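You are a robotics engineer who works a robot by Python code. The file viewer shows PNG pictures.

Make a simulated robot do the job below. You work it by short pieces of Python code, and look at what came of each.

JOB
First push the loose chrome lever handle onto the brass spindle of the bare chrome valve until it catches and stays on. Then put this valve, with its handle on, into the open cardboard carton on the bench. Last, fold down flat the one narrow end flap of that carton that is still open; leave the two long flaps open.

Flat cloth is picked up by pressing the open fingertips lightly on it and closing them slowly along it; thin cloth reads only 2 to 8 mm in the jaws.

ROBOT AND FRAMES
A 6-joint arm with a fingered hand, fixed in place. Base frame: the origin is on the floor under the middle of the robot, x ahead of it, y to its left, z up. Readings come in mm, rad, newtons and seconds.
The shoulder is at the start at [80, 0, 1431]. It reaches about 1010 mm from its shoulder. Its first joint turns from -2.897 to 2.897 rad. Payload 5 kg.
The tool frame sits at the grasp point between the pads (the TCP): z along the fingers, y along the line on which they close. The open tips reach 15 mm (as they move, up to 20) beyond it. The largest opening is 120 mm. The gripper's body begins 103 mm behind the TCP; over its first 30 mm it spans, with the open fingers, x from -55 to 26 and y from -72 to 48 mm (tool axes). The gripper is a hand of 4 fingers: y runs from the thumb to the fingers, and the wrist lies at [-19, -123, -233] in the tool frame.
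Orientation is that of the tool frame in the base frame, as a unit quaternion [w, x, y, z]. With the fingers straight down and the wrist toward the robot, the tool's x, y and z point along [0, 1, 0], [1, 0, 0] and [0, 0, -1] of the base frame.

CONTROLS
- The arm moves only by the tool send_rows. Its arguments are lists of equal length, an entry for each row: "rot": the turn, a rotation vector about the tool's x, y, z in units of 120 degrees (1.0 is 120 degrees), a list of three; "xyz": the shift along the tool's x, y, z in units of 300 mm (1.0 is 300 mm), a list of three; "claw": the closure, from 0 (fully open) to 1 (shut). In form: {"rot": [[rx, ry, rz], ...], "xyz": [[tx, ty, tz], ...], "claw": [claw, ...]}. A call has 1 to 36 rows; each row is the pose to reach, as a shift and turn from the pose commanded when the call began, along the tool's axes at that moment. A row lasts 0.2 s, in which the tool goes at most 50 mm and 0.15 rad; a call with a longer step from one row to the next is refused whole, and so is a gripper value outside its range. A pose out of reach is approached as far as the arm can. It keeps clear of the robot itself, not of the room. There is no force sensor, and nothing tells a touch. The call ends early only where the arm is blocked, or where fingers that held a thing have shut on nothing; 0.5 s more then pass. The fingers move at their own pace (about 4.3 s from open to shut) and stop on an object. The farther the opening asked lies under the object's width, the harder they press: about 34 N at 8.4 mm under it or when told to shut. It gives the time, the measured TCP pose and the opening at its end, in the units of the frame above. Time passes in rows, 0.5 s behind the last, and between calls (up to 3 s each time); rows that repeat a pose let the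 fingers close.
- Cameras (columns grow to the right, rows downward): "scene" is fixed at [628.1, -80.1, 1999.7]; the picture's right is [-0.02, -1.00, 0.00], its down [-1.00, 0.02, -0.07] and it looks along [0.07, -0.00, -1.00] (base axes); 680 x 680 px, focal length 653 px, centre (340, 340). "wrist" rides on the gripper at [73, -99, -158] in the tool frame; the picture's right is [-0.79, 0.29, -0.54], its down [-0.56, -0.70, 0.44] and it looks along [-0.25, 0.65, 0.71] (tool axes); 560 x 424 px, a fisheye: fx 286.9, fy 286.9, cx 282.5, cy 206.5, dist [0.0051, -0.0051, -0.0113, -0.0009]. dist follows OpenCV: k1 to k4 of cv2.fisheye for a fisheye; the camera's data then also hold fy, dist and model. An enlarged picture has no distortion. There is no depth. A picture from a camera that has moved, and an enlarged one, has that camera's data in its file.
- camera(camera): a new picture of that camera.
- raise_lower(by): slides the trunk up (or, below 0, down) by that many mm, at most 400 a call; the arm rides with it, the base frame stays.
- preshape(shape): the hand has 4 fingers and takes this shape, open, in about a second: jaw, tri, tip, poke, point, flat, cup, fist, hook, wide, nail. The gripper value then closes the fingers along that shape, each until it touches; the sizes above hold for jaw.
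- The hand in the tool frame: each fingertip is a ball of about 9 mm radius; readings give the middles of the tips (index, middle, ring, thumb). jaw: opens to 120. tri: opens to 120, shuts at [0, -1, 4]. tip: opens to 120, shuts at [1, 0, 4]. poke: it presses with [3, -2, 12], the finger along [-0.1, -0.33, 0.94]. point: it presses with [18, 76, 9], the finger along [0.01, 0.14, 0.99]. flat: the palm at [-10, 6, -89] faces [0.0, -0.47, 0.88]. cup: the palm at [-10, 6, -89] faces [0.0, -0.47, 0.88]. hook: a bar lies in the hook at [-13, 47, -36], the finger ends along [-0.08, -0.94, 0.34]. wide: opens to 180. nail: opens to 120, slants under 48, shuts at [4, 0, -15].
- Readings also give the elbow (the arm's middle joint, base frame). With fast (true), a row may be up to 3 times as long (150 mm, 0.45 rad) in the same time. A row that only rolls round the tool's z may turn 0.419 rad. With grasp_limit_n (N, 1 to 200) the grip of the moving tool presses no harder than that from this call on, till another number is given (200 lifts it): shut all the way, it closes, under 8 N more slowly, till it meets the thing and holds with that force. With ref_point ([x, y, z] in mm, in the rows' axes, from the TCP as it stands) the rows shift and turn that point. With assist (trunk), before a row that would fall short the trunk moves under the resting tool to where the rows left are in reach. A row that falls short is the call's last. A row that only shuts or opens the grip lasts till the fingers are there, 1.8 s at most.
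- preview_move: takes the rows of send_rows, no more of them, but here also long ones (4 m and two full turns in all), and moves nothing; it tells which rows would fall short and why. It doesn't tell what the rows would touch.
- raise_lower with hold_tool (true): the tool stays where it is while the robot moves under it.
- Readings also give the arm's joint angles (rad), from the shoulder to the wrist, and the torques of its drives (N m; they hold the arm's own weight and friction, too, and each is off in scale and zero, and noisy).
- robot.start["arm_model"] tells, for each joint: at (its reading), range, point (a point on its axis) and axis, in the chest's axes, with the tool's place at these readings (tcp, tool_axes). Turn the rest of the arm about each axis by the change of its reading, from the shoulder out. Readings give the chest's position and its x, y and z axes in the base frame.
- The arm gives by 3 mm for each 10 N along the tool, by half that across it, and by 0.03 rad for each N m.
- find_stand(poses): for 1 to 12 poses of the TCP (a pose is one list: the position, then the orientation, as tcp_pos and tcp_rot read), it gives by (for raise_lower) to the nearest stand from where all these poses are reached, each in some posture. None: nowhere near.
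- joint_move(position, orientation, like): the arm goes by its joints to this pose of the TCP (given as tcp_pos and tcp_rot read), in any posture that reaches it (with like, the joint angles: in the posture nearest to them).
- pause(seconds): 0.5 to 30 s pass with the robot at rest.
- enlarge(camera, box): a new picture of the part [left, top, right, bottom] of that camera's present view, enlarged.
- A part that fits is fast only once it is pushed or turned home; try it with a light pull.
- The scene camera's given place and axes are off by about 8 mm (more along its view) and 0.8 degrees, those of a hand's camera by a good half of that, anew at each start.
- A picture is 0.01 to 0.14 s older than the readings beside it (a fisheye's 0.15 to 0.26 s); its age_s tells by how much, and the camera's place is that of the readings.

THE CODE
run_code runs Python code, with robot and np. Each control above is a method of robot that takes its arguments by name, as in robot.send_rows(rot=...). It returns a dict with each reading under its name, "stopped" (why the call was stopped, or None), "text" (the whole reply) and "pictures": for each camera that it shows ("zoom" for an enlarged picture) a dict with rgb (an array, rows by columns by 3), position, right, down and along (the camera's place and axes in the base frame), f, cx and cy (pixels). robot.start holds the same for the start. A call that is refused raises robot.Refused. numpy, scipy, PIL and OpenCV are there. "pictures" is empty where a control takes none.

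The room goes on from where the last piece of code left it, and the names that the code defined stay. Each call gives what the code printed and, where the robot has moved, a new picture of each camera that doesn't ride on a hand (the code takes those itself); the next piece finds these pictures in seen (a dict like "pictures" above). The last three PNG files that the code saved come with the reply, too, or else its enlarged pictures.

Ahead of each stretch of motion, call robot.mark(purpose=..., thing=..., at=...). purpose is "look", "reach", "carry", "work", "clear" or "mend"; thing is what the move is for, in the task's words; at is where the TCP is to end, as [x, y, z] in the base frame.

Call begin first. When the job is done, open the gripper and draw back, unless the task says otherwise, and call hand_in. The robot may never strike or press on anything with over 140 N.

Request:
begin()

```text
The code runs in /workdir/runs/start0.
time_s: 0.0
tcp_pos: [617.8, -360.3, 1240.2]
tcp_rot: [0.001, 0.707, 0.707, 0.001]
gripper_width: 119.6
shape: jaw
fingertips: [[8.1, 68.8, 4.4], [-14.1, 69.3, 5.0], [-36.1, 69.8, 0.0], [-0.3, -68.8, 1.9]]
joint angles: [0.74, 0.908, 0.0, 1.658, 0.466, -2.011, -0.419]
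joint torques: [0.21, 28.75, 0.57, 7.88, 0.56, 1.37, -0.02]
elbow: [334.9, -233.1, 1208.9]
trunk travel left (down, up): [-710.0, 130.0]
chest position: [0.5, -0.5, 1430.3]
chest axes: [[1.0, -0.0002, -0.0001], [0.0002, 1.0, 0.0001], [0.0001, -0.0001, 1.0]]
at 0 s; pictures: scene
```

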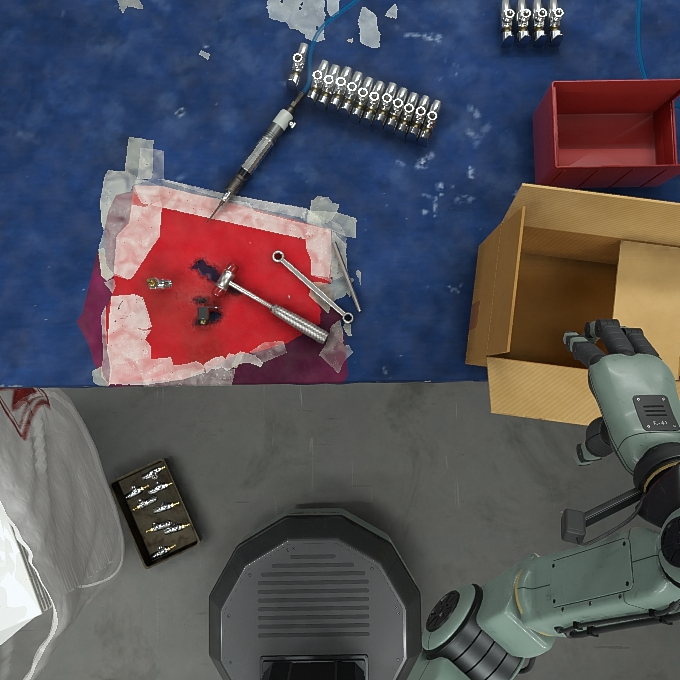

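```python
print({k:v for k,v in robot.start.items() if k!='pictures'})
print({k:v for k,v in robot.start['pictures']['scene'].items() if k!='rgb'})
from PIL import Image
def sv(p,n):
    Image.fromarray(np.asarray(p['rgb']).astype('uint8')).save(n)
z=robot.enlarge(camera='scene',box=[130,240,250,360]); sv(z['pictures']['zoom'],'a.png'); print(z['text'])
z2=robot.enlarge(camera='scene',box=[440,170,680,430]); sv(z2['pictures']['zoom'],'b.png')
w=robot.camera(camera='wrist'); sv(w['pictures']['wrist'],'c.png')
print({k:v for k,v in w['pictures']['wrist'].items() if k!='rgb'})
```

```text
{'stopped': None, 'text': 'time_s: 0.0\ntcp_pos: [617.8, -360.3, 1240.2]\ntcp_rot: [0.001, 0.707, 0.707, 0.001]\ngripper_width: 119.6\nshape: jaw\nfingertips: [[8.1, 68.8, 4.4], [-14.1, 69.3, 5.0], [-36.1, 69.8, 0.0], [-0.3, -68.8, 1.9]]\njoint angles: [0.74, 0.908, 0.0, 1.658, 0.466, -2.011, -0.419]\njoint torques: [0.21, 28.75, 0.57, 7.88, 0.56, 1.37, -0.02]\nelbow: [334.9, -233.1, 1208.9]\ntrunk travel left (down, up): [-710.0, 130.0]\nchest position: [0.5, -0.5, 1430.3]\nchest axes: [[1.0, -0.0002, -0.0001], [0.0002, 1.0, 0.0001], [0.0001, -0.0001, 1.0]]', 'time_s': 0.0, 'tcp_pos': [617.8, -360.3, 1240.2], 'tcp_rot': [0.001, 0.707, 0.707, 0.001], 'gripper_width': 119.6, 'shape': 'jaw', 'fingertips': [[8.1, 68.8, 4.4], [-14.1, 69.3, 5.0], [-36.1, 69.8, 0.0], [-0.3, -68.8, 1.9]], 'joint angles': [0.74, 0.908, 0.0, 1.658, 0.466, -2.011, -0.419], 'joint torques': [0.21, 28.75, 0.57, 7.88, 0.56, 1.37, -0.02], 'elbow': [334.9, -233.1, 1208.9], 'trunk travel left (down, up)': [-710.0, 130.0], 'chest position': [0.5, -0.5, 1430.3], 'chest axes': [[1.0, -0.0002, -0.0001], [0.0002, 1.0, 0.0001], [0.0001, -0.0001, 1.0]], 'arm_model': {'at': [0.74072, 0.90705, 0.0, 1.65789, 0.46653, -2.0101, -0.4187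], 'range': [[-2.86234, 2.86234], [-1.15192, 2.16421], [0.0, 0.0], [0.03491, 2.56563], [-2.86234, 2.86234], [-2.00713, 2.00713], [-3.00197, 3.00197]], 'point': [[79.9, 0.2, 105.1], [79.9, 0.2, 0.1], [150.9, -64.7, -75.2], [334.1, -232.3, -220.2], [401.8, -294.2, -150.1], [494.8, -379.2, 43.7], [537.0, -379.3, -12.1]], 'axis': [[0.0001, -0.0001, -1.0], [-0.6749, -0.7379, 0.0], [0.0, 0.0, 0.0], [-0.6749, -0.7379, 0.0], [0.4022, -0.3678, 0.8384], [-0.3245, -0.9136, -0.2451], [0.6038, -0.0006, -0.7971]], 'slides': [False, False, False, False, False, False, False], 'tcp': [618.3, -360.0, -189.0], 'tool_axes': [[0.0004, 1.0, -0.0005], [1.0, -0.0004, 0.0025], [0.0025, -0.0005, -1.0]]}}
{'position': array([ 628.1,  -80.1, 1999.7]), 'right': array([-0.02  , -0.9998,  0.    ]), 'down': array([-0.9971,  0.0199, -0.0731]), 'along': array([ 0.0731, -0.0015, -0.9973]), 'f': 653.4, 'cx': 340.0, 'cy': 340.0, 'age_s': 0.114}
5.67 times; it has an f, cx and cy of its own
{'position': array([ 519.3, -288. , 1399.9]), 'right': array([ 0.2858, -0.7897,  0.5429]), 'down': array([-0.7004, -0.5588, -0.444 ]), 'along': array([ 0.654 , -0.2533, -0.7128]), 'f': 286.9, 'cx': 282.5, 'cy': 206.5, 'fy': 286.9, 'dist': array([ 0.0051, -0.0051, -0.0113, -0.0009]), 'model': 'fisheye', 'age_s': 0.178}
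at 0 s; pictures: a.png, b.png, c.png
```

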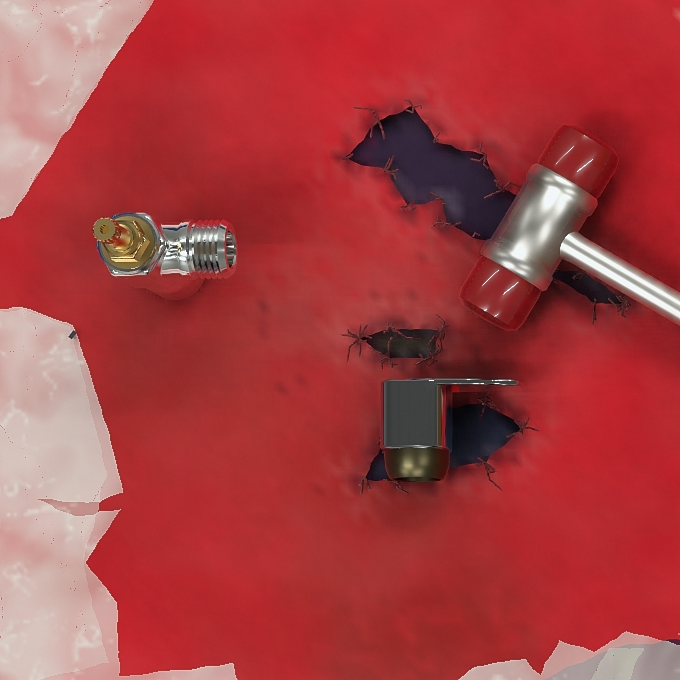

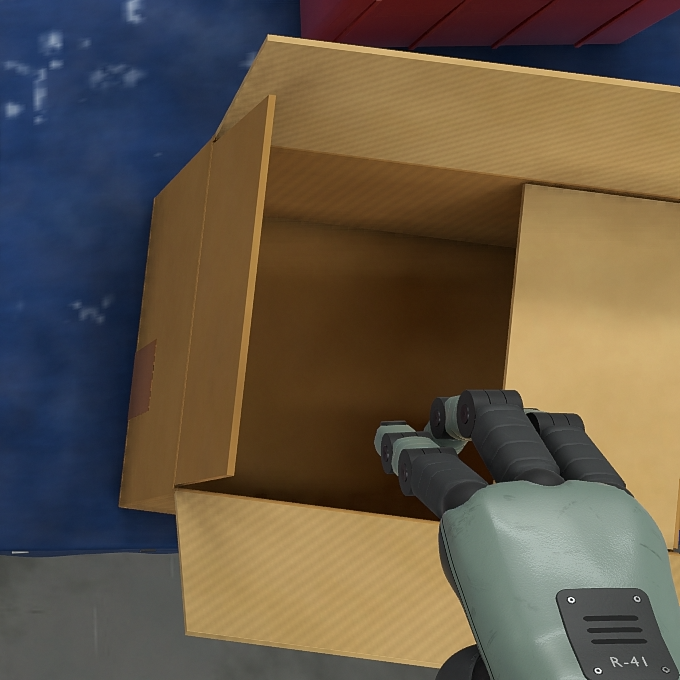

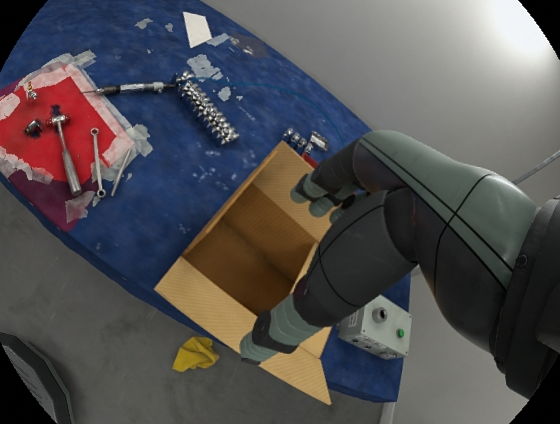

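```python
def info(p): return {k:(np.round(v,4).tolist() if isinstance(v,np.ndarray) else v) for k,v in p.items() if k!='rgb'}
zv=robot.enlarge(camera='scene',box=[135,260,185,310])['pictures']['zoom']; sv(zv,'a.png'); print(info(zv))
zh=robot.enlarge(camera='scene',box=[183,290,233,340])['pictures']['zoom']; sv(zh,'b.png'); print(info(zh))
zw=robot.enlarge(camera='wrist',box=[5,70,85,150])['pictures']['zoom']; sv(zw,'c.png'); print(info(zw))
W0=w['pictures']['wrist']; S0=robot.start['pictures']['scene']
```

```text
{'position': [628.1, -80.1, 1999.7], 'right': [-0.02, -0.9998, 0.0], 'down': [-0.9971, 0.0199, -0.0731], 'along': [0.0731, -0.0015, -0.9973], 'f': 8886.3, 'cx': 2788.0, 'cy': 1088.0, 'age_s': 0.114}
{'position': [628.1, -80.1, 1999.7], 'right': [-0.02, -0.9998, 0.0], 'down': [-0.9971, 0.0199, -0.0731], 'along': [0.0731, -0.0015, -0.9973], 'f': 8886.3, 'cx': 2135.2, 'cy': 680.0, 'age_s': 0.114}
{'position': [519.3, -288.0, 1399.9], 'right': [0.2858, -0.7897, 0.5429], 'down': [-0.7004, -0.5588, -0.444], 'along': [0.654, -0.2533, -0.7128], 'f': 592.7, 'cx': 1055.7, 'cy': 610.3, 'age_s': 0.178}
at 0 s; pictures: a.png, b.png, c.png
```

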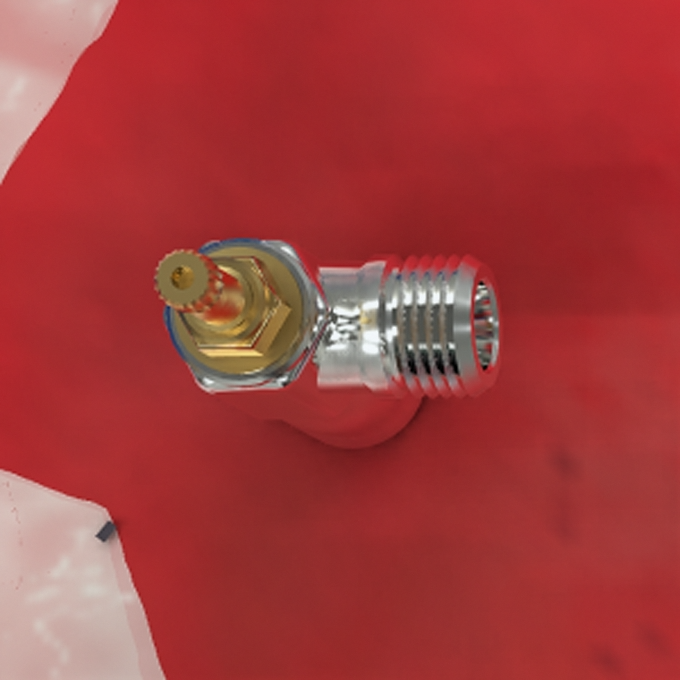

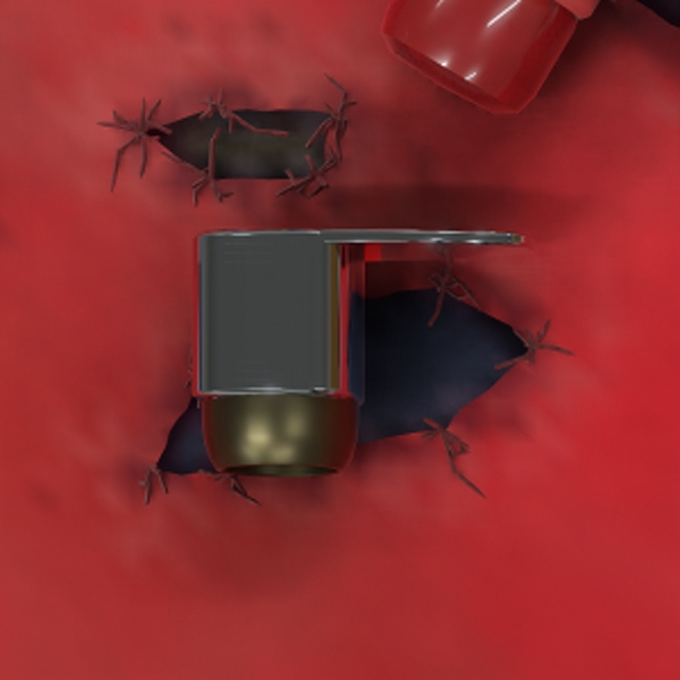

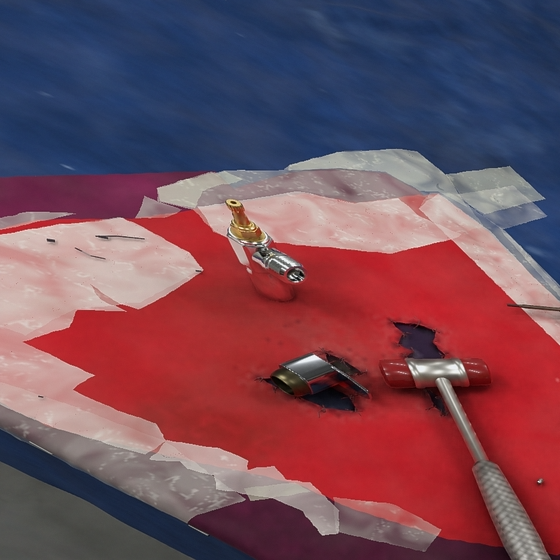

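```python
import cv2
from scipy.spatial.transform import Rotation as Rot
def ray(p,u,v):
    if p.get('model')=='fisheye':
        K=np.array([[p['f'],0,p['cx']],[0,p['fy'],p['cy']],[0,0,1.]])
        x,y=cv2.fisheye.undistortPoints(np.array([[[u,v]]],float),K,np.array(p['dist'],float))[0,0]
    else:
        x,y=(u-p['cx'])/p['f'],(v-p['cy'])/p['f']
    d=np.array(p['along'])+x*np.array(p['right'])+y*np.array(p['down'])
    return np.array(p['position'],float),d/np.linalg.norm(d)
def tri(*obs):
    A=np.zeros((3,3));b=np.zeros(3);rs=[ray(*o) for o in obs]
    for o,d in rs:
        M=np.eye(3)-np.outer(d,d);A+=M;b+=M@o
    X=np.linalg.solve(A,b)
    return np.round(X,1),[round(float(np.linalg.norm(np.cross(X-o,d))),1) for o,d in rs]
def onz(p,u,v,z):
    o,d=ray(p,u,v);return np.round(o+d*(z-o[2])/d[2],1)
def proj(p,X):
    d=np.array(X,float)-p['position'];c=np.array([d@p['right'],d@p['down'],d@p['along']])
    if p.get('model')=='fisheye':
        r=np.hypot(c[0],c[1]);th=np.arctan2(r,c[2]);k=p['dist']
        td=th*(1+k[0]*th**2+k[1]*th**4+k[2]*th**6+k[3]*th**8)
        return np.array([p['cx']+p['f']*td*c[0]/r,p['cy']+p['fy']*td*c[1]/r])
    return np.array([p['cx']+p['f']*c[0]/c[2],p['cy']+p['f']*c[1]/c[2]])
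print('spindle top',tri((zv,181,278),(zw,233,202)))
print('outlet',tri((zv,487,326),(zw,297,274)))
print('lever tip',tri((zh,523,239),(zw,368,393)))
print('hub corner',tri((zh,200,391),(zw,284,365)),tri((zh,330,391),(zw,306,381)),tri((zh,200,233),(zw,312,353)))
print('screwdriver tip', tri((S0,211,218),(zw,507,305)))
zw2=robot.enlarge(camera='wrist',box=[18,80,46,108])['pictures']['zoom']; sv(zw2,'a.png'); print(info(zw2))
zw3=robot.enlarge(camera='wrist',box=[20,112,50,142])['pictures']['zoom']; sv(zw3,'b.png'); print(info(zw3))
zr=robot.enlarge(camera='scene',box=[280,35,390,145])['pictures']['zoom']; sv(zr,'c.png')
```

```text
spindle top (array([822.6, 233.6, 911.6]), [9.3, 9.3])
outlet (array([822.1, 204.7, 875.6]), [9.7, 9.7])
lever tip (array([781.9, 122. , 849.2]), [9.2, 9.2])
hub corner (array([763.8, 163.2, 852.3]), [10.4, 10.4]) (array([762.9, 146.9, 851.2]), [9.7, 9.7]) (array([783.6, 163. , 853.5]), [9.8, 9.8])
screwdriver tip (array([939. , 143.9, 845.2]), [2.5, 2.5])
{'position': [519.3, -288.0, 1399.9], 'right': [0.2858, -0.7897, 0.5429], 'down': [-0.7004, -0.5588, -0.444], 'along': [0.654, -0.2533, -0.7128], 'f': 1501.4, 'cx': 2298.3, 'cy': 1191.7, 'age_s': 0.178}
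{'position': [519.3, -288.0, 1399.9], 'right': [0.2858, -0.7897, 0.5429], 'down': [-0.7004, -0.5588, -0.444], 'along': [0.654, -0.2533, -0.7128], 'f': 1702.1, 'cx': 2402.8, 'cy': 968.1, 'age_s': 0.178}
at 0 s; pictures: a.png, b.png, c.png
```

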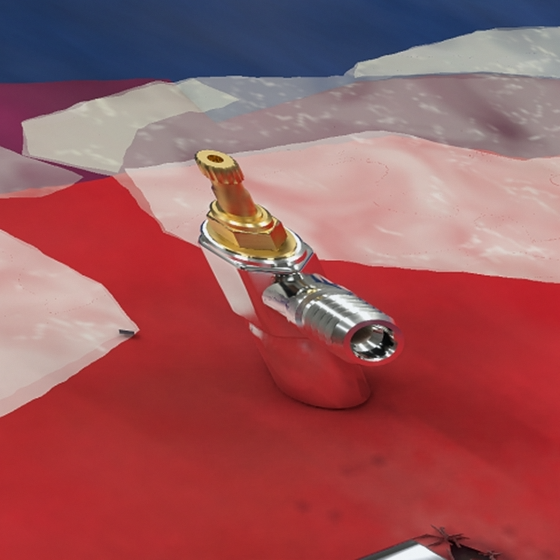

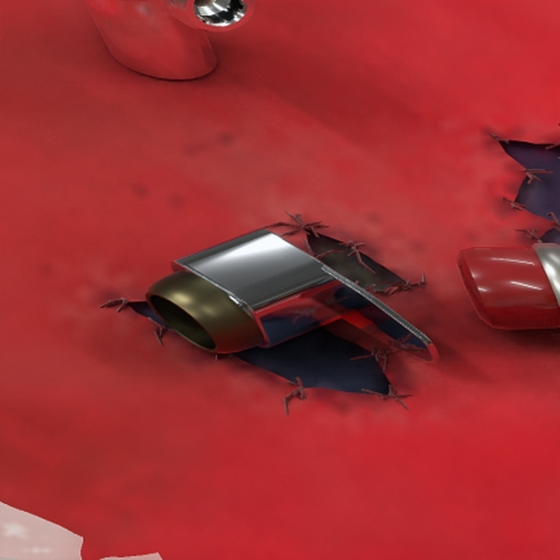

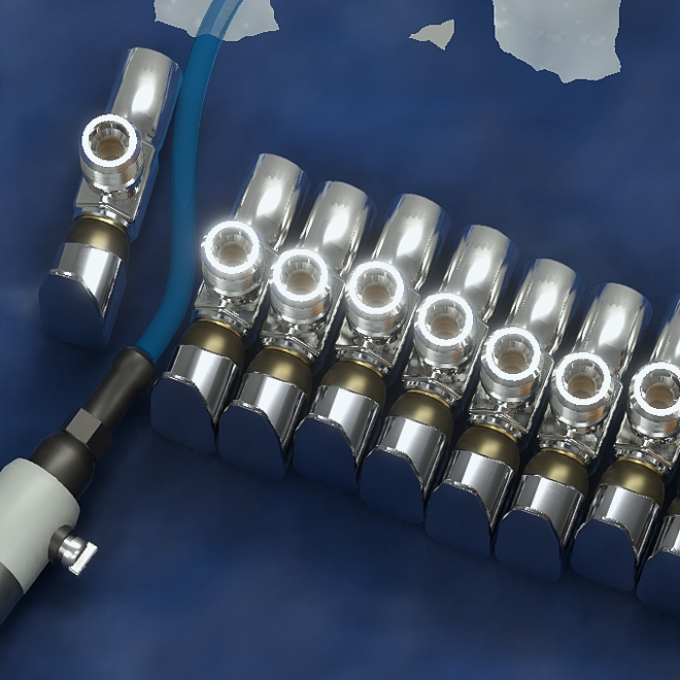

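```python
def Z(cam,box,n=None):
    p=robot.enlarge(camera=cam,box=[float(b) for b in box])['pictures']['zoom']
    if n: sv(p,n)
    return p
f1=Z('scene',[275,38,325,88+0],'a.png')
f2=Z('wrist',[205,115,245,155],'b.png')
f3=Z('wrist',[278,115,333,170],'c.png')
```

```text
at 0 s; pictures: a.png, b.png, c.png
```

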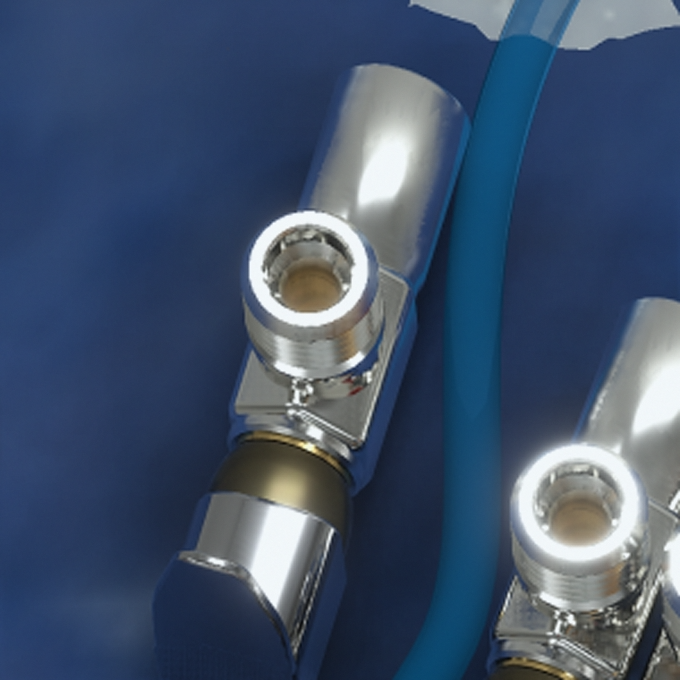

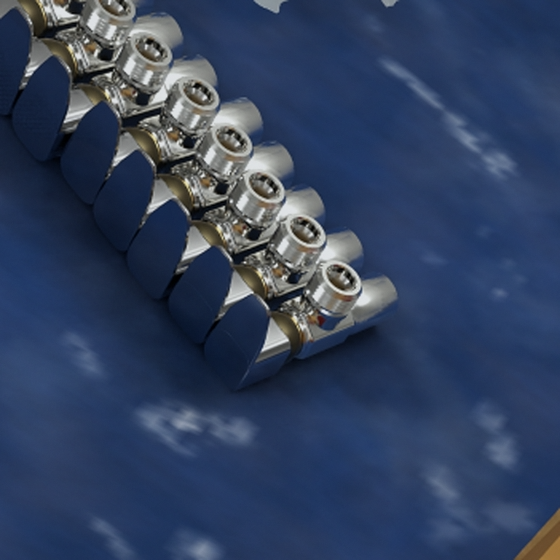

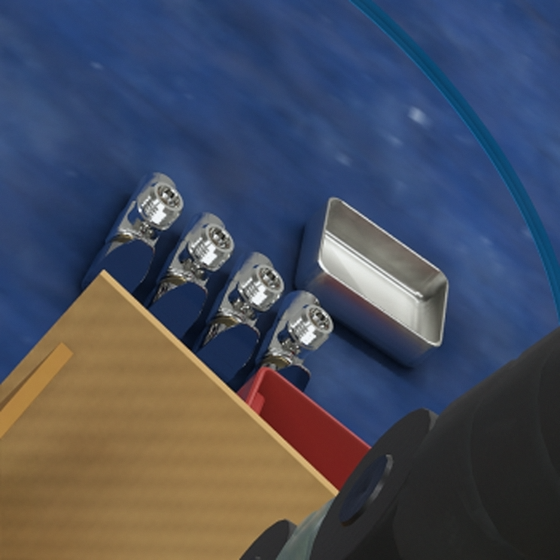

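```python
from scipy.optimize import least_squares
np.set_printoptions(suppress=True,precision=3,linewidth=160)
AM=robot.start['arm_model']
Q0=np.array(AM['at']);PT=np.array(AM['point']);AX=np.array(AM['axis']);RG=np.array(AM['range'])
T0=np.array(AM['tcp']);R0=np.array(AM['tool_axes']).T
U,_,Vt=np.linalg.svd(R0);R0=U@Vt
def fk(q,cz=1430.3,allp=False):
    R=np.eye(3);t=np.zeros(3);pts=[]
    for i in range(7):
        pts.append(R@PT[i]+t)
        if i==2: continue
        a=AX[i]/np.linalg.norm(AX[i]);Ri=Rot.from_rotvec(a*(q[i]-Q0[i])).as_matrix()
        t=R@(PT[i]-Ri@PT[i])+t;R=R@Ri
    c=np.array([0,0,cz])
    if allp: return R@T0+t+c,R@R0,np.array(pts)+c
    return R@T0+t+c,R@R0
IDX=[0,1,3,4,5,6]
def ik(p,R,cz,q0):
    def f(x):
        q=np.zeros(7);q[IDX]=x;pp,RR=fk(q,cz)
        return np.r_[pp-p,300*Rot.from_matrix(RR@R.T).as_rotvec()]
    x0=np.clip(np.array(q0)[IDX],RG[IDX,0]+1e-3,RG[IDX,1]-1e-3)
    s=least_squares(f,x0,bounds=(RG[IDX,0],RG[IDX,1]))
    q=np.zeros(7);q[IDX]=s.x
    return q,np.linalg.norm(s.fun)
def Ry(d): return Rot.from_euler('y',d,degrees=True).as_matrix()
def Rz(d): return Rot.from_euler('z',d,degrees=True).as_matrix()
def Rx(d): return Rot.from_euler('x',d,degrees=True).as_matrix()
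RD=np.array([[0,1,0],[1,0,0],[0,0,-1.]]).T
RA=Rz(-90)@RD; RB=Rz(90)@RD
print(RA.T,RB.T)
def q2R(q): return Rot.from_quat([q[1],q[2],q[3],q[0]]).as_matrix()
def R2q(R):
    q=Rot.from_matrix(R).as_quat();return [float(q[3]),float(q[0]),float(q[1]),float(q[2])]
def interp(pa,Ra,pb,Rb,n):
    rv=Rot.from_matrix(Ra.T@Rb).as_rotvec()
    return [(np.array(pa)+(np.array(pb)-np.array(pa))*s,Ra@Rot.from_rotvec(rv*s).as_matrix()) for s in np.linspace(0,1,n+1)[1:]]
def trace(way,cz,q,n=5):
    for (pa,Ra),(pb,Rb) in zip(way[:-1],way[1:]):
        for p,R in interp(pa,Ra,pb,Rb,n):
            q,e=ik(p,R,cz,q);_,_,pts=fk(q,cz,True)
            print(np.round(p),q,round(e,1),'elb',np.round(pts[3]),'wr',np.round(pts[5]))
        print()
    return q
P0=np.array(robot.start['tcp_pos'])
for nm,RG_ in (('A',RA),('B',RB)):
  for cz in (1250,):
    print(nm,cz)
    trace([(P0,RD),([770,155,1000],RG_),([770,155,842],RG_),([820,230,960],Ry(-90)@RG_),([820,230,915],Ry(-90)@RG_)],cz,Q0,4)
```

```text
[[ 1.  0.  0.]
 [ 0. -1.  0.]
 [ 0.  0. -1.]] [[-1.  0.  0.]
 [ 0.  1.  0.]
 [ 0.  0. -1.]]
A 1250
[ 656. -231. 1180.] [ 0.428  1.     0.     1.789  0.045 -2.007 -0.008] 69.2 elb [ 411. -151. 1063.] wr [ 550. -214. 1369.]
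[ 694. -103. 1120.] [ 0.038  0.893  0.     1.804 -0.536 -2.007  0.328] 53.8 elb [ 421.  -13. 1025.] wr [ 602.  -20. 1315.]
[ 732.   26. 1060.] [-0.229  0.935  0.     1.46  -0.803 -2.007  0.874] 48.9 elb [ 421.   80. 1039.] wr [ 674.  139. 1263.]
[ 770.  155. 1000.] [-0.391  1.333  0.     0.465 -0.66  -2.007  1.741] 14.6 elb [ 454.  155. 1192.] wr [ 768.  284. 1230.]

[770. 155. 960.] [-0.392  1.22   0.     0.594 -0.662 -2.007  1.733] 7.5 elb [ 446.  151. 1147.] wr [ 759.  281. 1191.]
[770. 155. 921.] [-0.393  1.14   0.     0.657 -0.653 -1.987  1.75 ] 0.0 elb [ 437.  148. 1115.] wr [ 751.  278. 1154.]
[770. 155. 882.] [-0.393  1.124  0.     0.575 -0.63  -1.908  1.813] 0.0 elb [ 435.  147. 1109.] wr [ 751.  278. 1114.]
[770. 155. 842.] [-0.393  1.142  0.     0.422 -0.607 -1.798  1.895] 0.0 elb [ 437.  148. 1116.] wr [ 751.  278. 1075.]

[782. 174. 872.] [-0.462  0.846  0.     1.044 -0.766 -1.8    1.948] 0.0 elb [ 376.  147. 1009.] wr [ 675.  297. 1079.]
[795. 192. 901.] [-0.531  0.7    0.     1.245 -0.936 -1.608  2.169] 0.0 elb [332. 148. 964.] wr [ 617.  316. 1052.]
[808. 211. 930.] [-0.585  0.622  0.     1.238 -1.181 -1.386  2.524] 0.0 elb [304. 148. 942.] wr [ 585.  334. 1002.]
[820. 230. 960.] [-0.607  0.632  0.     1.058 -1.52  -1.25   3.002] 6.0 elb [303. 155. 944.] wr [584. 350. 946.]

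[820. 230. 949.] [-0.606  0.622  0.     1.057 -1.514 -1.244  3.002] 10.8 elb [301. 153. 942.] wr [582. 348. 940.]
[820. 230. 938.] [-0.605  0.612  0.     1.055 -1.508 -1.239  3.002] 15.7 elb [298. 151. 939.] wr [580. 345. 933.]
[820. 230. 926.] [-0.603  0.602  0.     1.053 -1.502 -1.233  3.002] 20.6 elb [296. 149. 937.] wr [578. 343. 927.]
[820. 230. 915.] [-0.602  0.593  0.     1.051 -1.495 -1.227  3.002] 25.5 elb [294. 147. 934.] wr [576. 341. 921.]

B 1250
[ 656. -231. 1180.] [ 0.592  1.092  0.     1.546  0.709 -2.007 -0.452] 63.3 elb [ 394. -212. 1097.] wr [ 559. -322. 1376.]
[ 694. -103. 1120.] [ 0.378  1.009  0.     1.522  0.753 -2.007 -0.628] 50.5 elb [ 419. -135. 1066.] wr [ 630. -218. 1322.]
[ 732.   26. 1060.] [ 0.155  1.025  0.     1.319  0.736 -2.007 -0.884] 21.2 elb [ 443.  -57. 1072.] wr [ 711.  -98. 1281.]
[ 770.  155. 1000.] [-0.045  1.151  0.     0.871  0.689 -1.901 -1.254] 0.0 elb [ 467.   18. 1120.] wr [ 789.   32. 1233.]

[770. 155. 960.] [-0.045  1.103  0.     0.854  0.676 -1.851 -1.297] 0.0 elb [ 460.   17. 1101.] wr [ 789.   32. 1194.]
[770. 155. 921.] [-0.045  1.065  0.     0.817  0.664 -1.792 -1.345] 0.0 elb [ 454.   17. 1087.] wr [ 789.   32. 1154.]
[770. 155. 882.] [-0.045  1.038  0.     0.757  0.654 -1.723 -1.399] 0.0 elb [ 450.   17. 1077.] wr [ 789.   32. 1115.]
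[770. 155. 842.] [-0.045  1.026  0.     0.667  0.647 -1.641 -1.462] 0.0 elb [ 448.   17. 1072.] wr [ 789.   32. 1075.]

[782. 174. 872.] [-0.08   0.765  0.     1.249  0.613 -1.569 -1.481] 0.0 elb [389.  25. 983.] wr [ 711.   51. 1094.]
[795. 192. 901.] [-0.122  0.591  0.     1.534  0.576 -1.326 -1.625] 0.0 elb [337.  32. 934.] wr [ 644.   70. 1080.]
[808. 211. 930.] [-0.168  0.454  0.     1.64   0.606 -0.971 -1.871] 0.0 elb [290.  36. 901.] wr [ 600.   88. 1038.]
[820. 230. 960.] [-0.208  0.385  0.     1.571  0.894 -0.576 -2.377] 0.0 elb [265.  39. 887.] wr [587. 107. 979.]

[820. 230. 949.] [-0.208  0.378  0.     1.549  0.931 -0.557 -2.422] 0.0 elb [262.  39. 886.] wr [587. 107. 968.]
[820. 230. 938.] [-0.208  0.372  0.     1.525  0.971 -0.54  -2.469] 0.0 elb [260.  38. 885.] wr [587. 107. 957.]
[820. 230. 926.] [-0.208  0.366  0.     1.5    1.015 -0.523 -2.519] 0.0 elb [258.  38. 884.] wr [587. 107. 946.]
[820. 230. 915.] [-0.208  0.361  0.     1.474  1.062 -0.507 -2.573] 0.0 elb [256.  37. 883.] wr [587. 107. 935.]
at 0 s; pictures: none, as the robot has not moved
```

```python
h1=Z('scene',[530,410,680,560],'a.png')
print(proj(h1,W0['position']), info(h1))
c1=Z('wrist',[145,130,345,330],'b.png')
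c2=Z('wrist',[0,40,170,240],'c.png')
C0=z2['pictures']['zoom']
print(info(c1),info(c2),c2['rgb'].shape)
```

```text
[192.217 426.023] {'position': [628.1, -80.1, 1999.7], 'right': [-0.02, -0.9998, 0.0], 'down': [-0.9971, 0.0199, -0.0731], 'along': [0.0731, -0.0015, -0.9973], 'f': 2962.1, 'cx': -861.3, 'cy': -317.3, 'age_s': 0.114}
{'position': [519.3, -288.0, 1399.9], 'right': [0.2858, -0.7897, 0.5429], 'down': [-0.7004, -0.5588, -0.444], 'along': [0.654, -0.2533, -0.7128], 'f': 701.1, 'cx': 392.8, 'cy': 208.0, 'age_s': 0.178} {'position': [519.3, -288.0, 1399.9], 'right': [0.2858, -0.7897, 0.5429], 'down': [-0.7004, -0.5588, -0.444], 'along': [0.654, -0.2533, -0.7128], 'f': 240.4, 'cx': 515.3, 'cy': 515.3, 'age_s': 0.178} (560, 560, 3)
at 0 s; pictures: a.png, b.png, c.png
```

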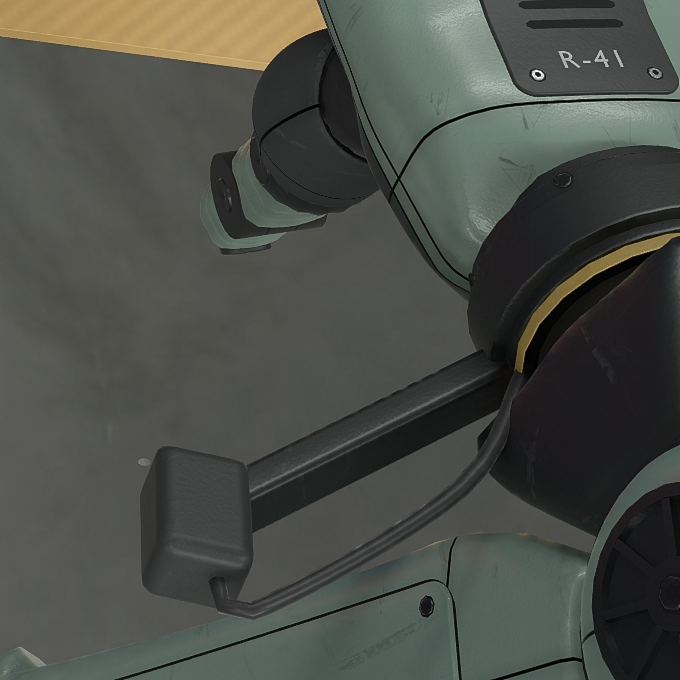

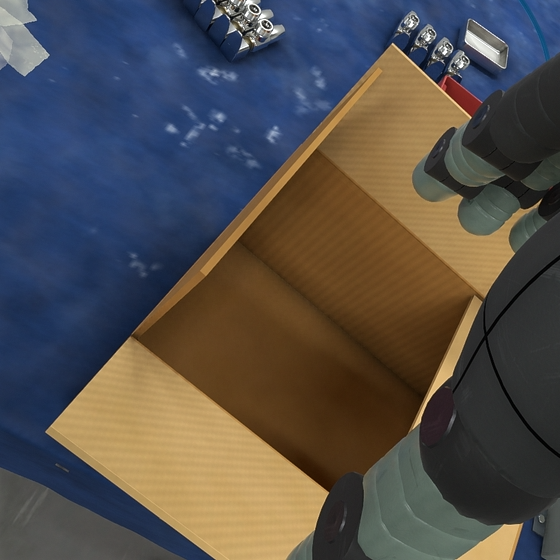

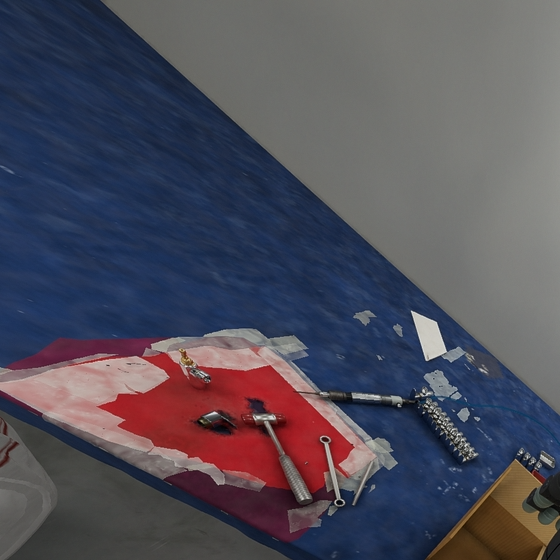

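```python
import pickle,time
VIEWS=[]   # (cam, station, pic)
STN={}
def grab(station,boxes,st=None):
    full=robot.camera(camera='wrist')
    STN[station]=dict(full=full['pictures']['wrist'],st=st)
    out=[]
    for b in boxes:
        p=Z('wrist',b);VIEWS.append(('wrist',station,p));out.append(p)
    return out
t=time.time()
grab(0,[[0,50,70,120],[50,45,120,115],[0,110,70,180],[70,100,150,180],[30,160,110,240],[125,10,205,90],[170,30,250,110],[150,130,250,230]],robot.start)
SC=[]
for b in ([70,130,220,280],[70,250,220,400],[210,170,370,330],[210,250,370,410],[100,0,260,160],[250,0,410,160],[370,130,530,290]):
    p=Z('scene',b);SC.append(p)
print(time.time()-t)
print(robot.camera(camera='wrist').keys())
# carton rough
print('near-left top corner',tri((C0,175,487),(c1,132,336)))
print('near flap corner',tri((C0,186,634),(c1,46,431)))
print('end flap near tip',tri((C0,232,475),(c1,204,274)))
print('end flap far tip',tri((C0,272,96),(c1,379,71)))
print('far flap corner',tri((C0,268,36),(c1,392,43)))
print('closed flap far corner',tri((C0,525,184),(c1,477,297)))
LAST=robot.start
def cur(): return np.array(LAST['tcp_pos'],float),q2R(LAST['tcp_rot'])
def rows_for(poses,p0,R0_):
    rot=[(Rot.from_matrix(R0_.T@R).as_rotvec()/np.radians(120)).tolist() for p,R in poses]
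    xyz=[(R0_.T@(np.array(p)-p0)/300).tolist() for p,R in poses]
    return rot,xyz
q=trace([(P0,RD),([700,150,1250],RB)],1430,Q0,8)
q=trace([([700,150,950],RB),([770,155,900],Ry(5)@RB),([770,155,848],Ry(8)@RB)],1130,q,3)
```

```text
14.607009172439575
dict_keys(['stopped', 'text', 'taken', 'pictures'])
near-left top corner (array([ 673.2, -305.5, 1027.9]), [6.1, 6.1])
near flap corner (array([ 593.9, -293.3, 1095.8]), [6.8, 6.8])
end flap near tip (array([ 673.5, -312. , 1124.6]), [4.7, 4.7])
end flap far tip (array([ 873.6, -343. , 1111.4]), [3.2, 3.2])
far flap corner (array([ 906.1, -342.2, 1111. ]), [3.1, 3.1])
closed flap far corner (array([ 843.2, -513. , 1019.4]), [1.3, 1.3])
[ 628. -297. 1241.] [ 0.674  0.868  0.     1.698  0.56  -2.007 -0.477] 19.5 elb [ 342. -209. 1197.] wr [ 512. -345. 1461.]
[ 638. -233. 1243.] [ 0.595  0.841  0.     1.725  0.644 -2.007 -0.53 ] 33.9 elb [ 353. -184. 1188.] wr [ 533. -306. 1452.]
[ 649. -169. 1244.] [ 0.506  0.828  0.     1.729  0.713 -2.007 -0.583] 44.7 elb [ 365. -158. 1183.] wr [ 557. -264. 1445.]
[ 659. -105. 1245.] [ 0.407  0.831  0.     1.706  0.768 -2.007 -0.641] 52.2 elb [ 380. -129. 1184.] wr [ 587. -218. 1442.]
[ 669.  -41. 1246.] [ 0.3    0.852  0.     1.652  0.807 -2.007 -0.71 ] 56.7 elb [ 397.  -98. 1191.] wr [ 620. -167. 1441.]
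[ 679.   22. 1248.] [ 0.189  0.894  0.     1.559  0.829 -2.007 -0.794] 58.3 elb [ 415.  -64. 1205.] wr [ 657. -110. 1443.]
[ 690.   86. 1249.] [ 0.076  0.964  0.     1.414  0.832 -2.007 -0.901] 56.4 elb [ 435.  -27. 1230.] wr [ 697.  -47. 1449.]
[ 700.  150. 1250.] [-0.037  1.076  0.     1.189  0.809 -2.007 -1.047] 49.6 elb [ 456.   14. 1271.] wr [ 742.   24. 1458.]

[723. 152. 933.] [-0.042  1.139  0.     1.029  0.762 -2.007 -1.111] 27.2 elb [465.  16. 995.] wr [ 768.   29. 1154.]
[747. 153. 917.] [-0.043  1.171  0.     0.934  0.731 -2.007 -1.153] 2.3 elb [ 470.   17. 1007.] wr [ 782.   31. 1147.]
[770. 155. 900.] [-0.044  1.262  0.     0.679  0.694 -1.906 -1.249] 0.0 elb [ 479.   18. 1043.] wr [ 810.   32. 1130.]

[770. 155. 883.] [-0.044  1.261  0.     0.628  0.688 -1.878 -1.273] 0.0 elb [ 479.   18. 1043.] wr [ 814.   32. 1112.]
[770. 155. 865.] [-0.043  1.266  0.     0.563  0.68  -1.846 -1.301] 0.0 elb [ 479.   17. 1045.] wr [ 818.   32. 1094.]
[770. 155. 848.] [-0.043  1.282  0.     0.474  0.672 -1.803 -1.336] 0.0 elb [ 481.   17. 1051.] wr [ 822.   32. 1076.]
at 0 s; pictures: 030_zoom.png, 031_zoom.png, 032_zoom.png
```

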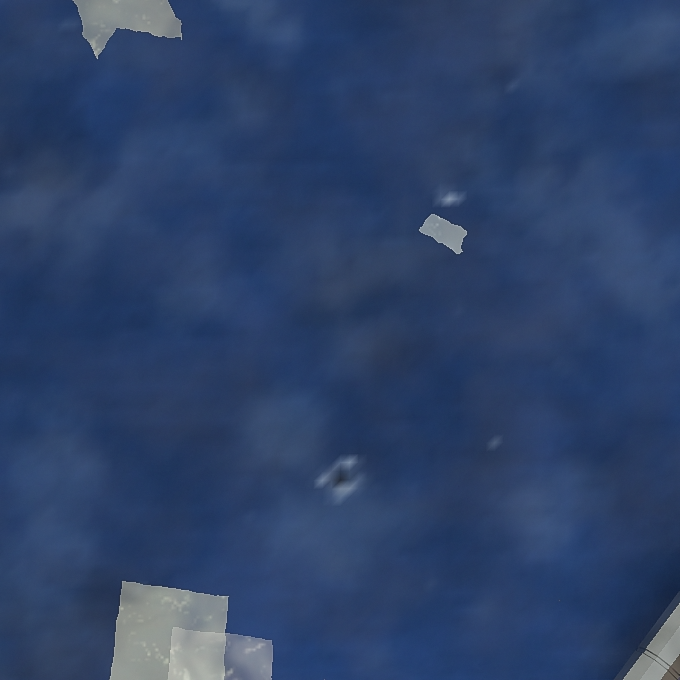

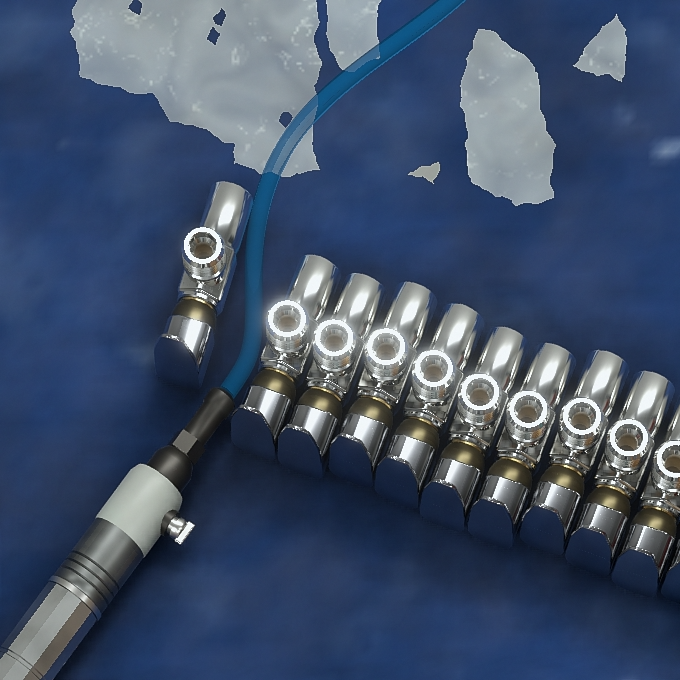

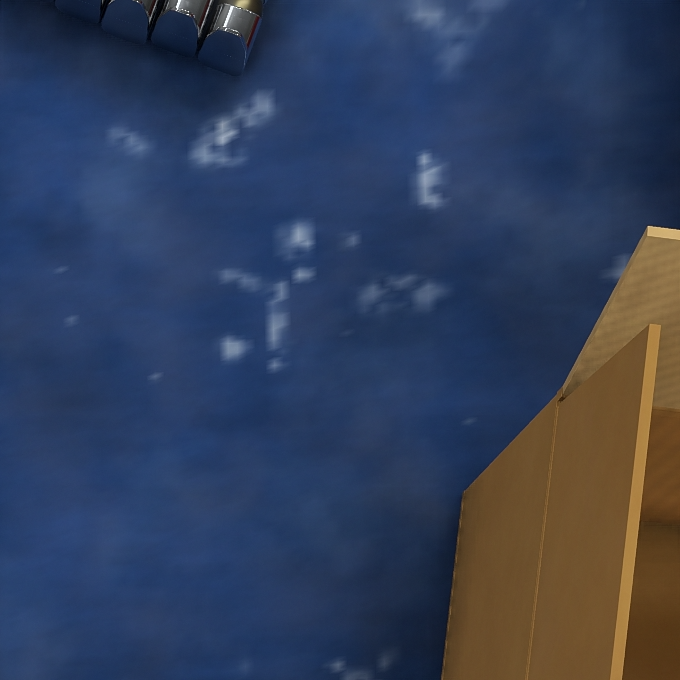

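```python
def smooth(n):
    s=np.linspace(0,1,n+1)[1:]
    return 0.5*s+0.5*(3*s**2-2*s**3)
leg1=[]
for s in smooth(15):
    p=P0+(np.array([750,150,1235])-P0)*s
    tilt=-14*np.sin(min(1,s*1.25)*np.pi/2)
    leg1.append((p,Ry(tilt)@Rz(90*s)@RD))
q=Q0
for p,R in leg1:
    q,e=ik(p,R,1430.3,q);print(np.round(p),q,round(e,1))
p0,R0_=cur()
rot,xyz=rows_for(leg1,p0,R0_)
print(robot.preview_move(rot=rot,xyz=xyz,claw=[0.5]*len(rot))['text'])
for t_ in (6,8,9,10,12):
    print(t_,robot.find_stand(poses=[[770,155,848]+R2q(Ry(t_)@RB)])['text'])
```

```text
[ 623. -340. 1240.] [ 0.722  0.889  0.     1.683  0.504 -2.007 -0.435] 2.3
[ 630. -314. 1240.] [ 0.696  0.869  0.     1.715  0.549 -2.007 -0.455] 3.0
[ 638. -283. 1239.] [ 0.661  0.85   0.     1.747  0.596 -2.007 -0.482] 3.0
[ 647. -248. 1239.] [ 0.617  0.832  0.     1.776  0.642 -2.007 -0.515] 2.2
[ 657. -209. 1239.] [ 0.564  0.819  0.     1.798  0.682 -2.007 -0.557] 0.9
[ 668. -168. 1238.] [ 0.504  0.81   0.     1.809  0.715 -2.005 -0.608] 0.0
[ 678. -126. 1238.] [ 0.437  0.808  0.     1.807  0.738 -2.    -0.668] 0.0
[ 689.  -84. 1237.] [ 0.365  0.814  0.     1.789  0.752 -1.997 -0.733] 0.0
[ 700.  -42. 1237.] [ 0.292  0.829  0.     1.754  0.756 -1.997 -0.803] 0.0
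[ 711.   -1. 1237.] [ 0.219  0.853  0.     1.704  0.754 -1.998 -0.875] 0.0
[ 721.   37. 1236.] [ 0.15   0.884  0.     1.638  0.747 -1.999 -0.947] 0.0
[ 730.   72. 1236.] [ 0.088  0.92   0.     1.563  0.737 -1.999 -1.017] 0.0
[ 738.  104. 1235.] [ 0.035  0.956  0.     1.484  0.726 -1.995 -1.083] 0.0
[ 745.  130. 1235.] [-0.009  0.991  0.     1.409  0.714 -1.989 -1.144] 0.0
[ 750.  150. 1235.] [-0.043  1.021  0.     1.344  0.704 -1.982 -1.193] 0.0
every row is in reach
fingertips at the last pose, as now bent (base frame): [[744.0, 218.0, 1230.0], [766.0, 219.0, 1235.0], [786.0, 219.0, 1245.0], [751.0, 81.0, 1234.0]]
6 by: None
8 by: None
9 by: None
10 by: None
12 by: None
at 0 s; pictures: scene
```

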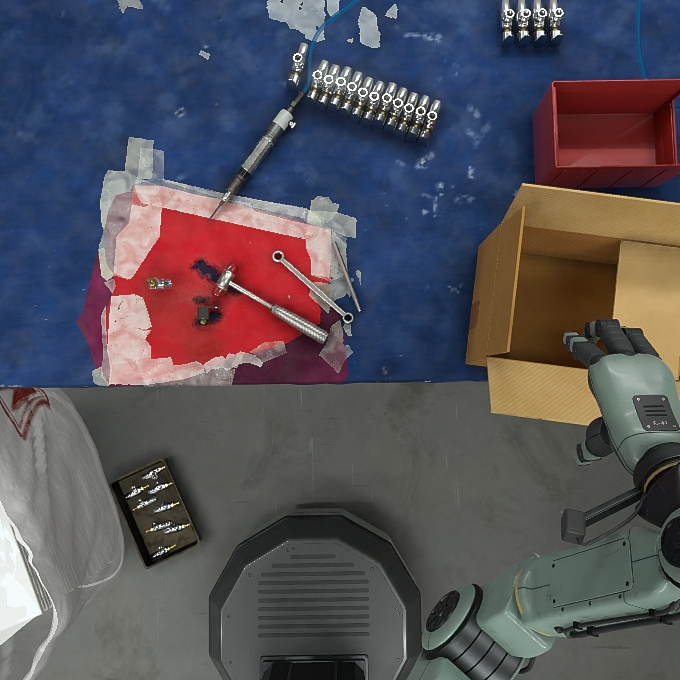

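```python
for t_ in (-6,-3,0,2,4):
    print(t_,robot.find_stand(poses=[[770,155,848]+R2q(Ry(t_)@RB)])['text'])
for t_ in (0,4,6,8,9,10,11):
    ps=leg1+[(np.array([770,155,848+310]),Ry(t_)@RB)]
    rot,xyz=rows_for(ps,p0,R0_)
    print(t_,robot.preview_move(rot=rot,xyz=xyz,claw=[0.5]*len(rot))['text'])
```

```text
-6 by: -300.0
-3 by: -300.0
0 by: -300.0
2 by: None
4 by: None
0 every row is in reach
fingertips at the last pose, as now bent (base frame): [[763.0, 223.0, 1155.0], [785.0, 224.0, 1154.0], [807.0, 224.0, 1159.0], [771.0, 86.0, 1157.0]]
4 every row is in reach
fingertips at the last pose, as now bent (base frame): [[763.0, 223.0, 1156.0], [784.0, 224.0, 1153.0], [807.0, 224.0, 1157.0], [771.0, 86.0, 1157.0]]
6 every row is in reach
fingertips at the last pose, as now bent (base frame): [[762.0, 223.0, 1156.0], [784.0, 224.0, 1153.0], [807.0, 224.0, 1155.0], [771.0, 86.0, 1157.0]]
8 every row is in reach
fingertips at the last pose, as now bent (base frame): [[762.0, 223.0, 1156.0], [784.0, 224.0, 1152.0], [807.0, 224.0, 1154.0], [771.0, 86.0, 1157.0]]
9 every row is in reach
fingertips at the last pose, as now bent (base frame): [[762.0, 223.0, 1156.0], [784.0, 224.0, 1152.0], [806.0, 224.0, 1153.0], [770.0, 86.0, 1157.0]]
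10 every row is in reach
fingertips at the last pose, as now bent (base frame): [[762.0, 223.0, 1157.0], [784.0, 224.0, 1152.0], [806.0, 224.0, 1153.0], [770.0, 86.0, 1157.0]]
11 would fall short: row 16 (row 16: the arm is stretched; short by 4.0 mm and 0.017 rad; no clear posture reaches the last pose from here; it does with the tool turned by [0.0, -0.262, 0.0] rad about the base axes; with assist the robot looks for a place from which the rows are in reach)
fingertips at the last pose, as now bent (base frame): [[762.0, 223.0, 1157.0], [784.0, 224.0, 1152.0], [806.0, 224.0, 1152.0], [770.0, 86.0, 1157.0]]
at 0 s; pictures: scene
```

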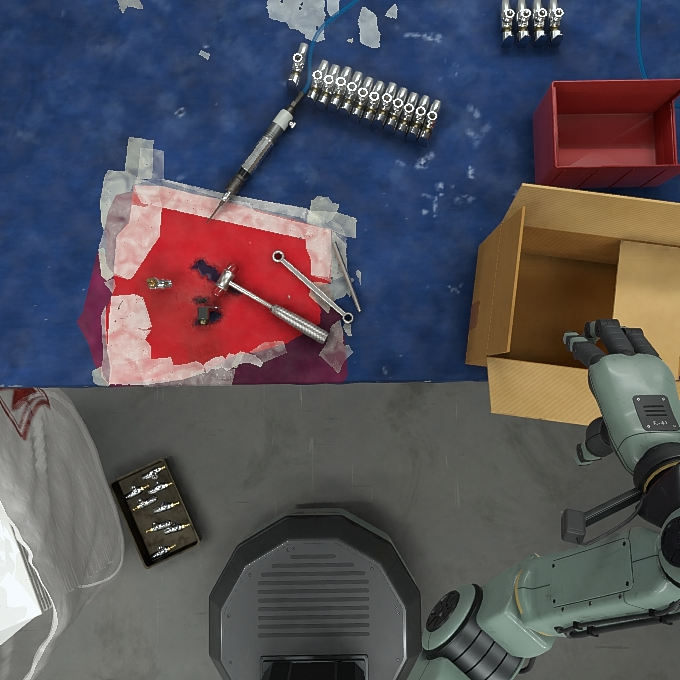

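```python
robot.mark(purpose='reach',thing='loose chrome lever handle',at=[770,155,848])
r=robot.preshape(shape='tip');LAST=r;print(r['text'])
w=robot.camera(camera='wrist')['pictures']['wrist'];sv(w,'a.png');print(info(w))
Z('scene',[540,290,680,480],'b.png')
Z('wrist',[220,110,480,370],'c.png')
```

```text
time_s: 0.9
tcp_pos: [617.7, -360.2, 1240.3]
tcp_rot: [0.001, 0.707, 0.707, 0.001]
gripper_width: 116.2
shape: tip
fingertips: [[0.2, 64.3, 5.1], [-12.2, -4.0, -49.9], [-32.6, -8.2, -62.4], [0.4, -69.9, 2.0]]
joint angles: [0.74, 0.908, 0.0, 1.658, 0.466, -2.011, -0.419]
joint torques: [0.35, 28.92, 0.52, 7.38, 0.56, 1.29, -0.04]
elbow: [332.6, -232.9, 1209.7]
trunk travel left (down, up): [-710.0, 130.0]
chest position: [0.4, -0.5, 1430.3]
chest axes: [[1.0, 0.0001, 0.0], [-0.0001, 1.0, 0.0002], [0.0, -0.0002, 1.0]]
{'position': [519.2, -287.8, 1400.0], 'right': [0.2855, -0.7896, 0.5432], 'down': [-0.7004, -0.5588, -0.4441], 'along': [0.6542, -0.2537, -0.7125], 'f': 286.9, 'cx': 282.5, 'cy': 206.5, 'fy': 286.9, 'dist': [0.0051, -0.0051, -0.0113, -0.0009], 'model': 'fisheye', 'age_s': 0.177}
at 1 s; pictures: scene, a.png, b.png, c.png
```

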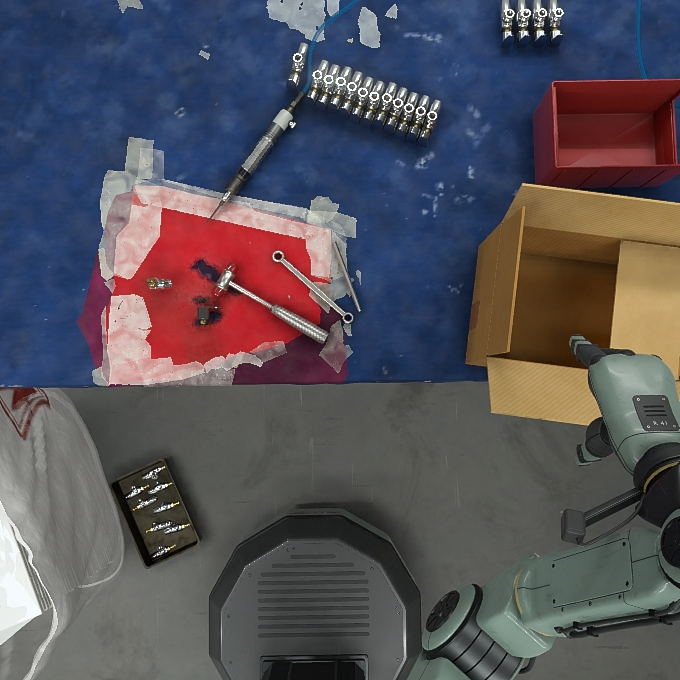

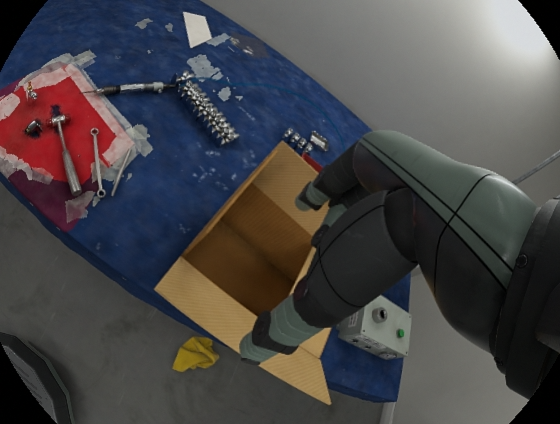

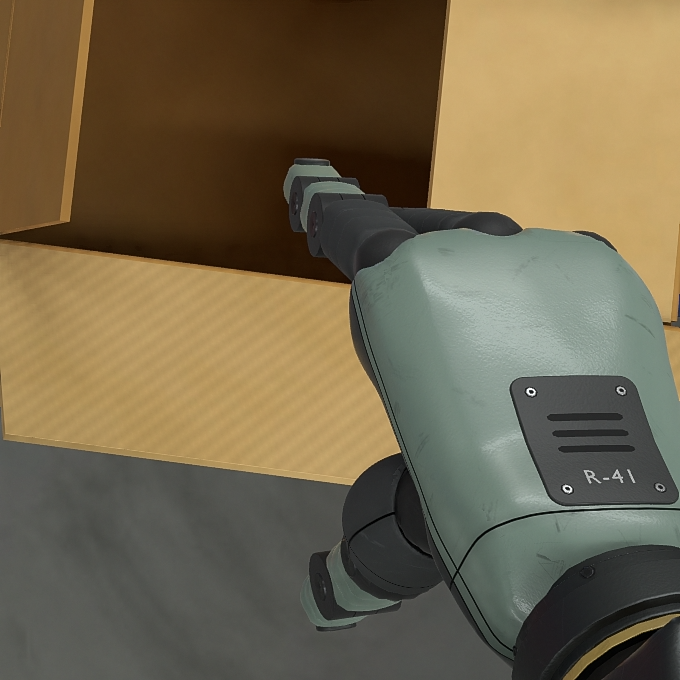

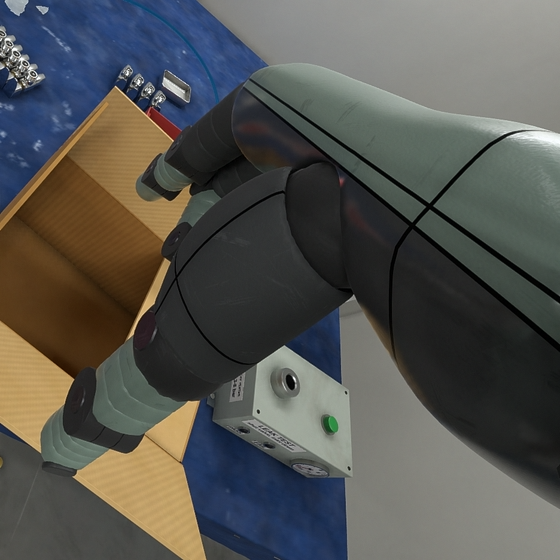

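```python
def go(poses,claw,**kw):
    global LAST
    p0,R0_=kw.pop('frm',None) or cur()
    rot,xyz=rows_for(poses,p0,R0_)
    if np.isscalar(claw): claw=[claw]*len(poses)
    r=robot.send_rows(rot=rot,xyz=xyz,claw=[float(c) for c in claw],**kw)
    LAST=r;print(r['text'],'\nstopped:',r['stopped'])
    return r
r=go(leg1,np.linspace(0.03,0.5,len(leg1)))
print(r['pictures'].keys())
w=robot.camera(camera='wrist')['pictures']['wrist'];sv(w,'a.png');print(info(w))
```

```text
time_s: 4.4
tcp_pos: [751.1, 152.0, 1236.2]
tcp_rot: [0.119, 0.002, 0.993, -0.002]
gripper_width: 55.7
shape: tip
fingertips: [[0.5, 38.0, 5.2], [-11.9, -3.7, -55.7], [-33.1, -8.2, -65.2], [0.6, -38.4, 2.5]]
joint angles: [-0.045, 1.026, 0.0, 1.335, 0.7, -1.983, -1.189]
joint torques: [0.93, 31.02, 0.34, 8.3, 1.05, 1.03, 0.02]
elbow: [448.9, 17.4, 1256.3]
joints allow a turn about the tool's z of: [2.618, 0.0]
trunk travel left (down, up): [-710.0, 130.0]
chest position: [-0.2, 0.5, 1430.6]
chest axes: [[1.0, 0.0, -0.0002], [0.0, 1.0, -0.0003], [0.0002, 0.0003, 1.0]] 
stopped: None
dict_keys([])
{'position': [642.0, 53.3, 1373.3], 'right': [0.6388, 0.2888, 0.7131], 'down': [0.6475, -0.7023, -0.2956], 'along': [0.4154, 0.6506, -0.6357], 'f': 286.9, 'cx': 282.5, 'cy': 206.5, 'fy': 286.9, 'dist': [0.0051, -0.0051, -0.0113, -0.0009], 'model': 'fisheye', 'age_s': 0.172}
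at 4 s; pictures: scene, a.png
```

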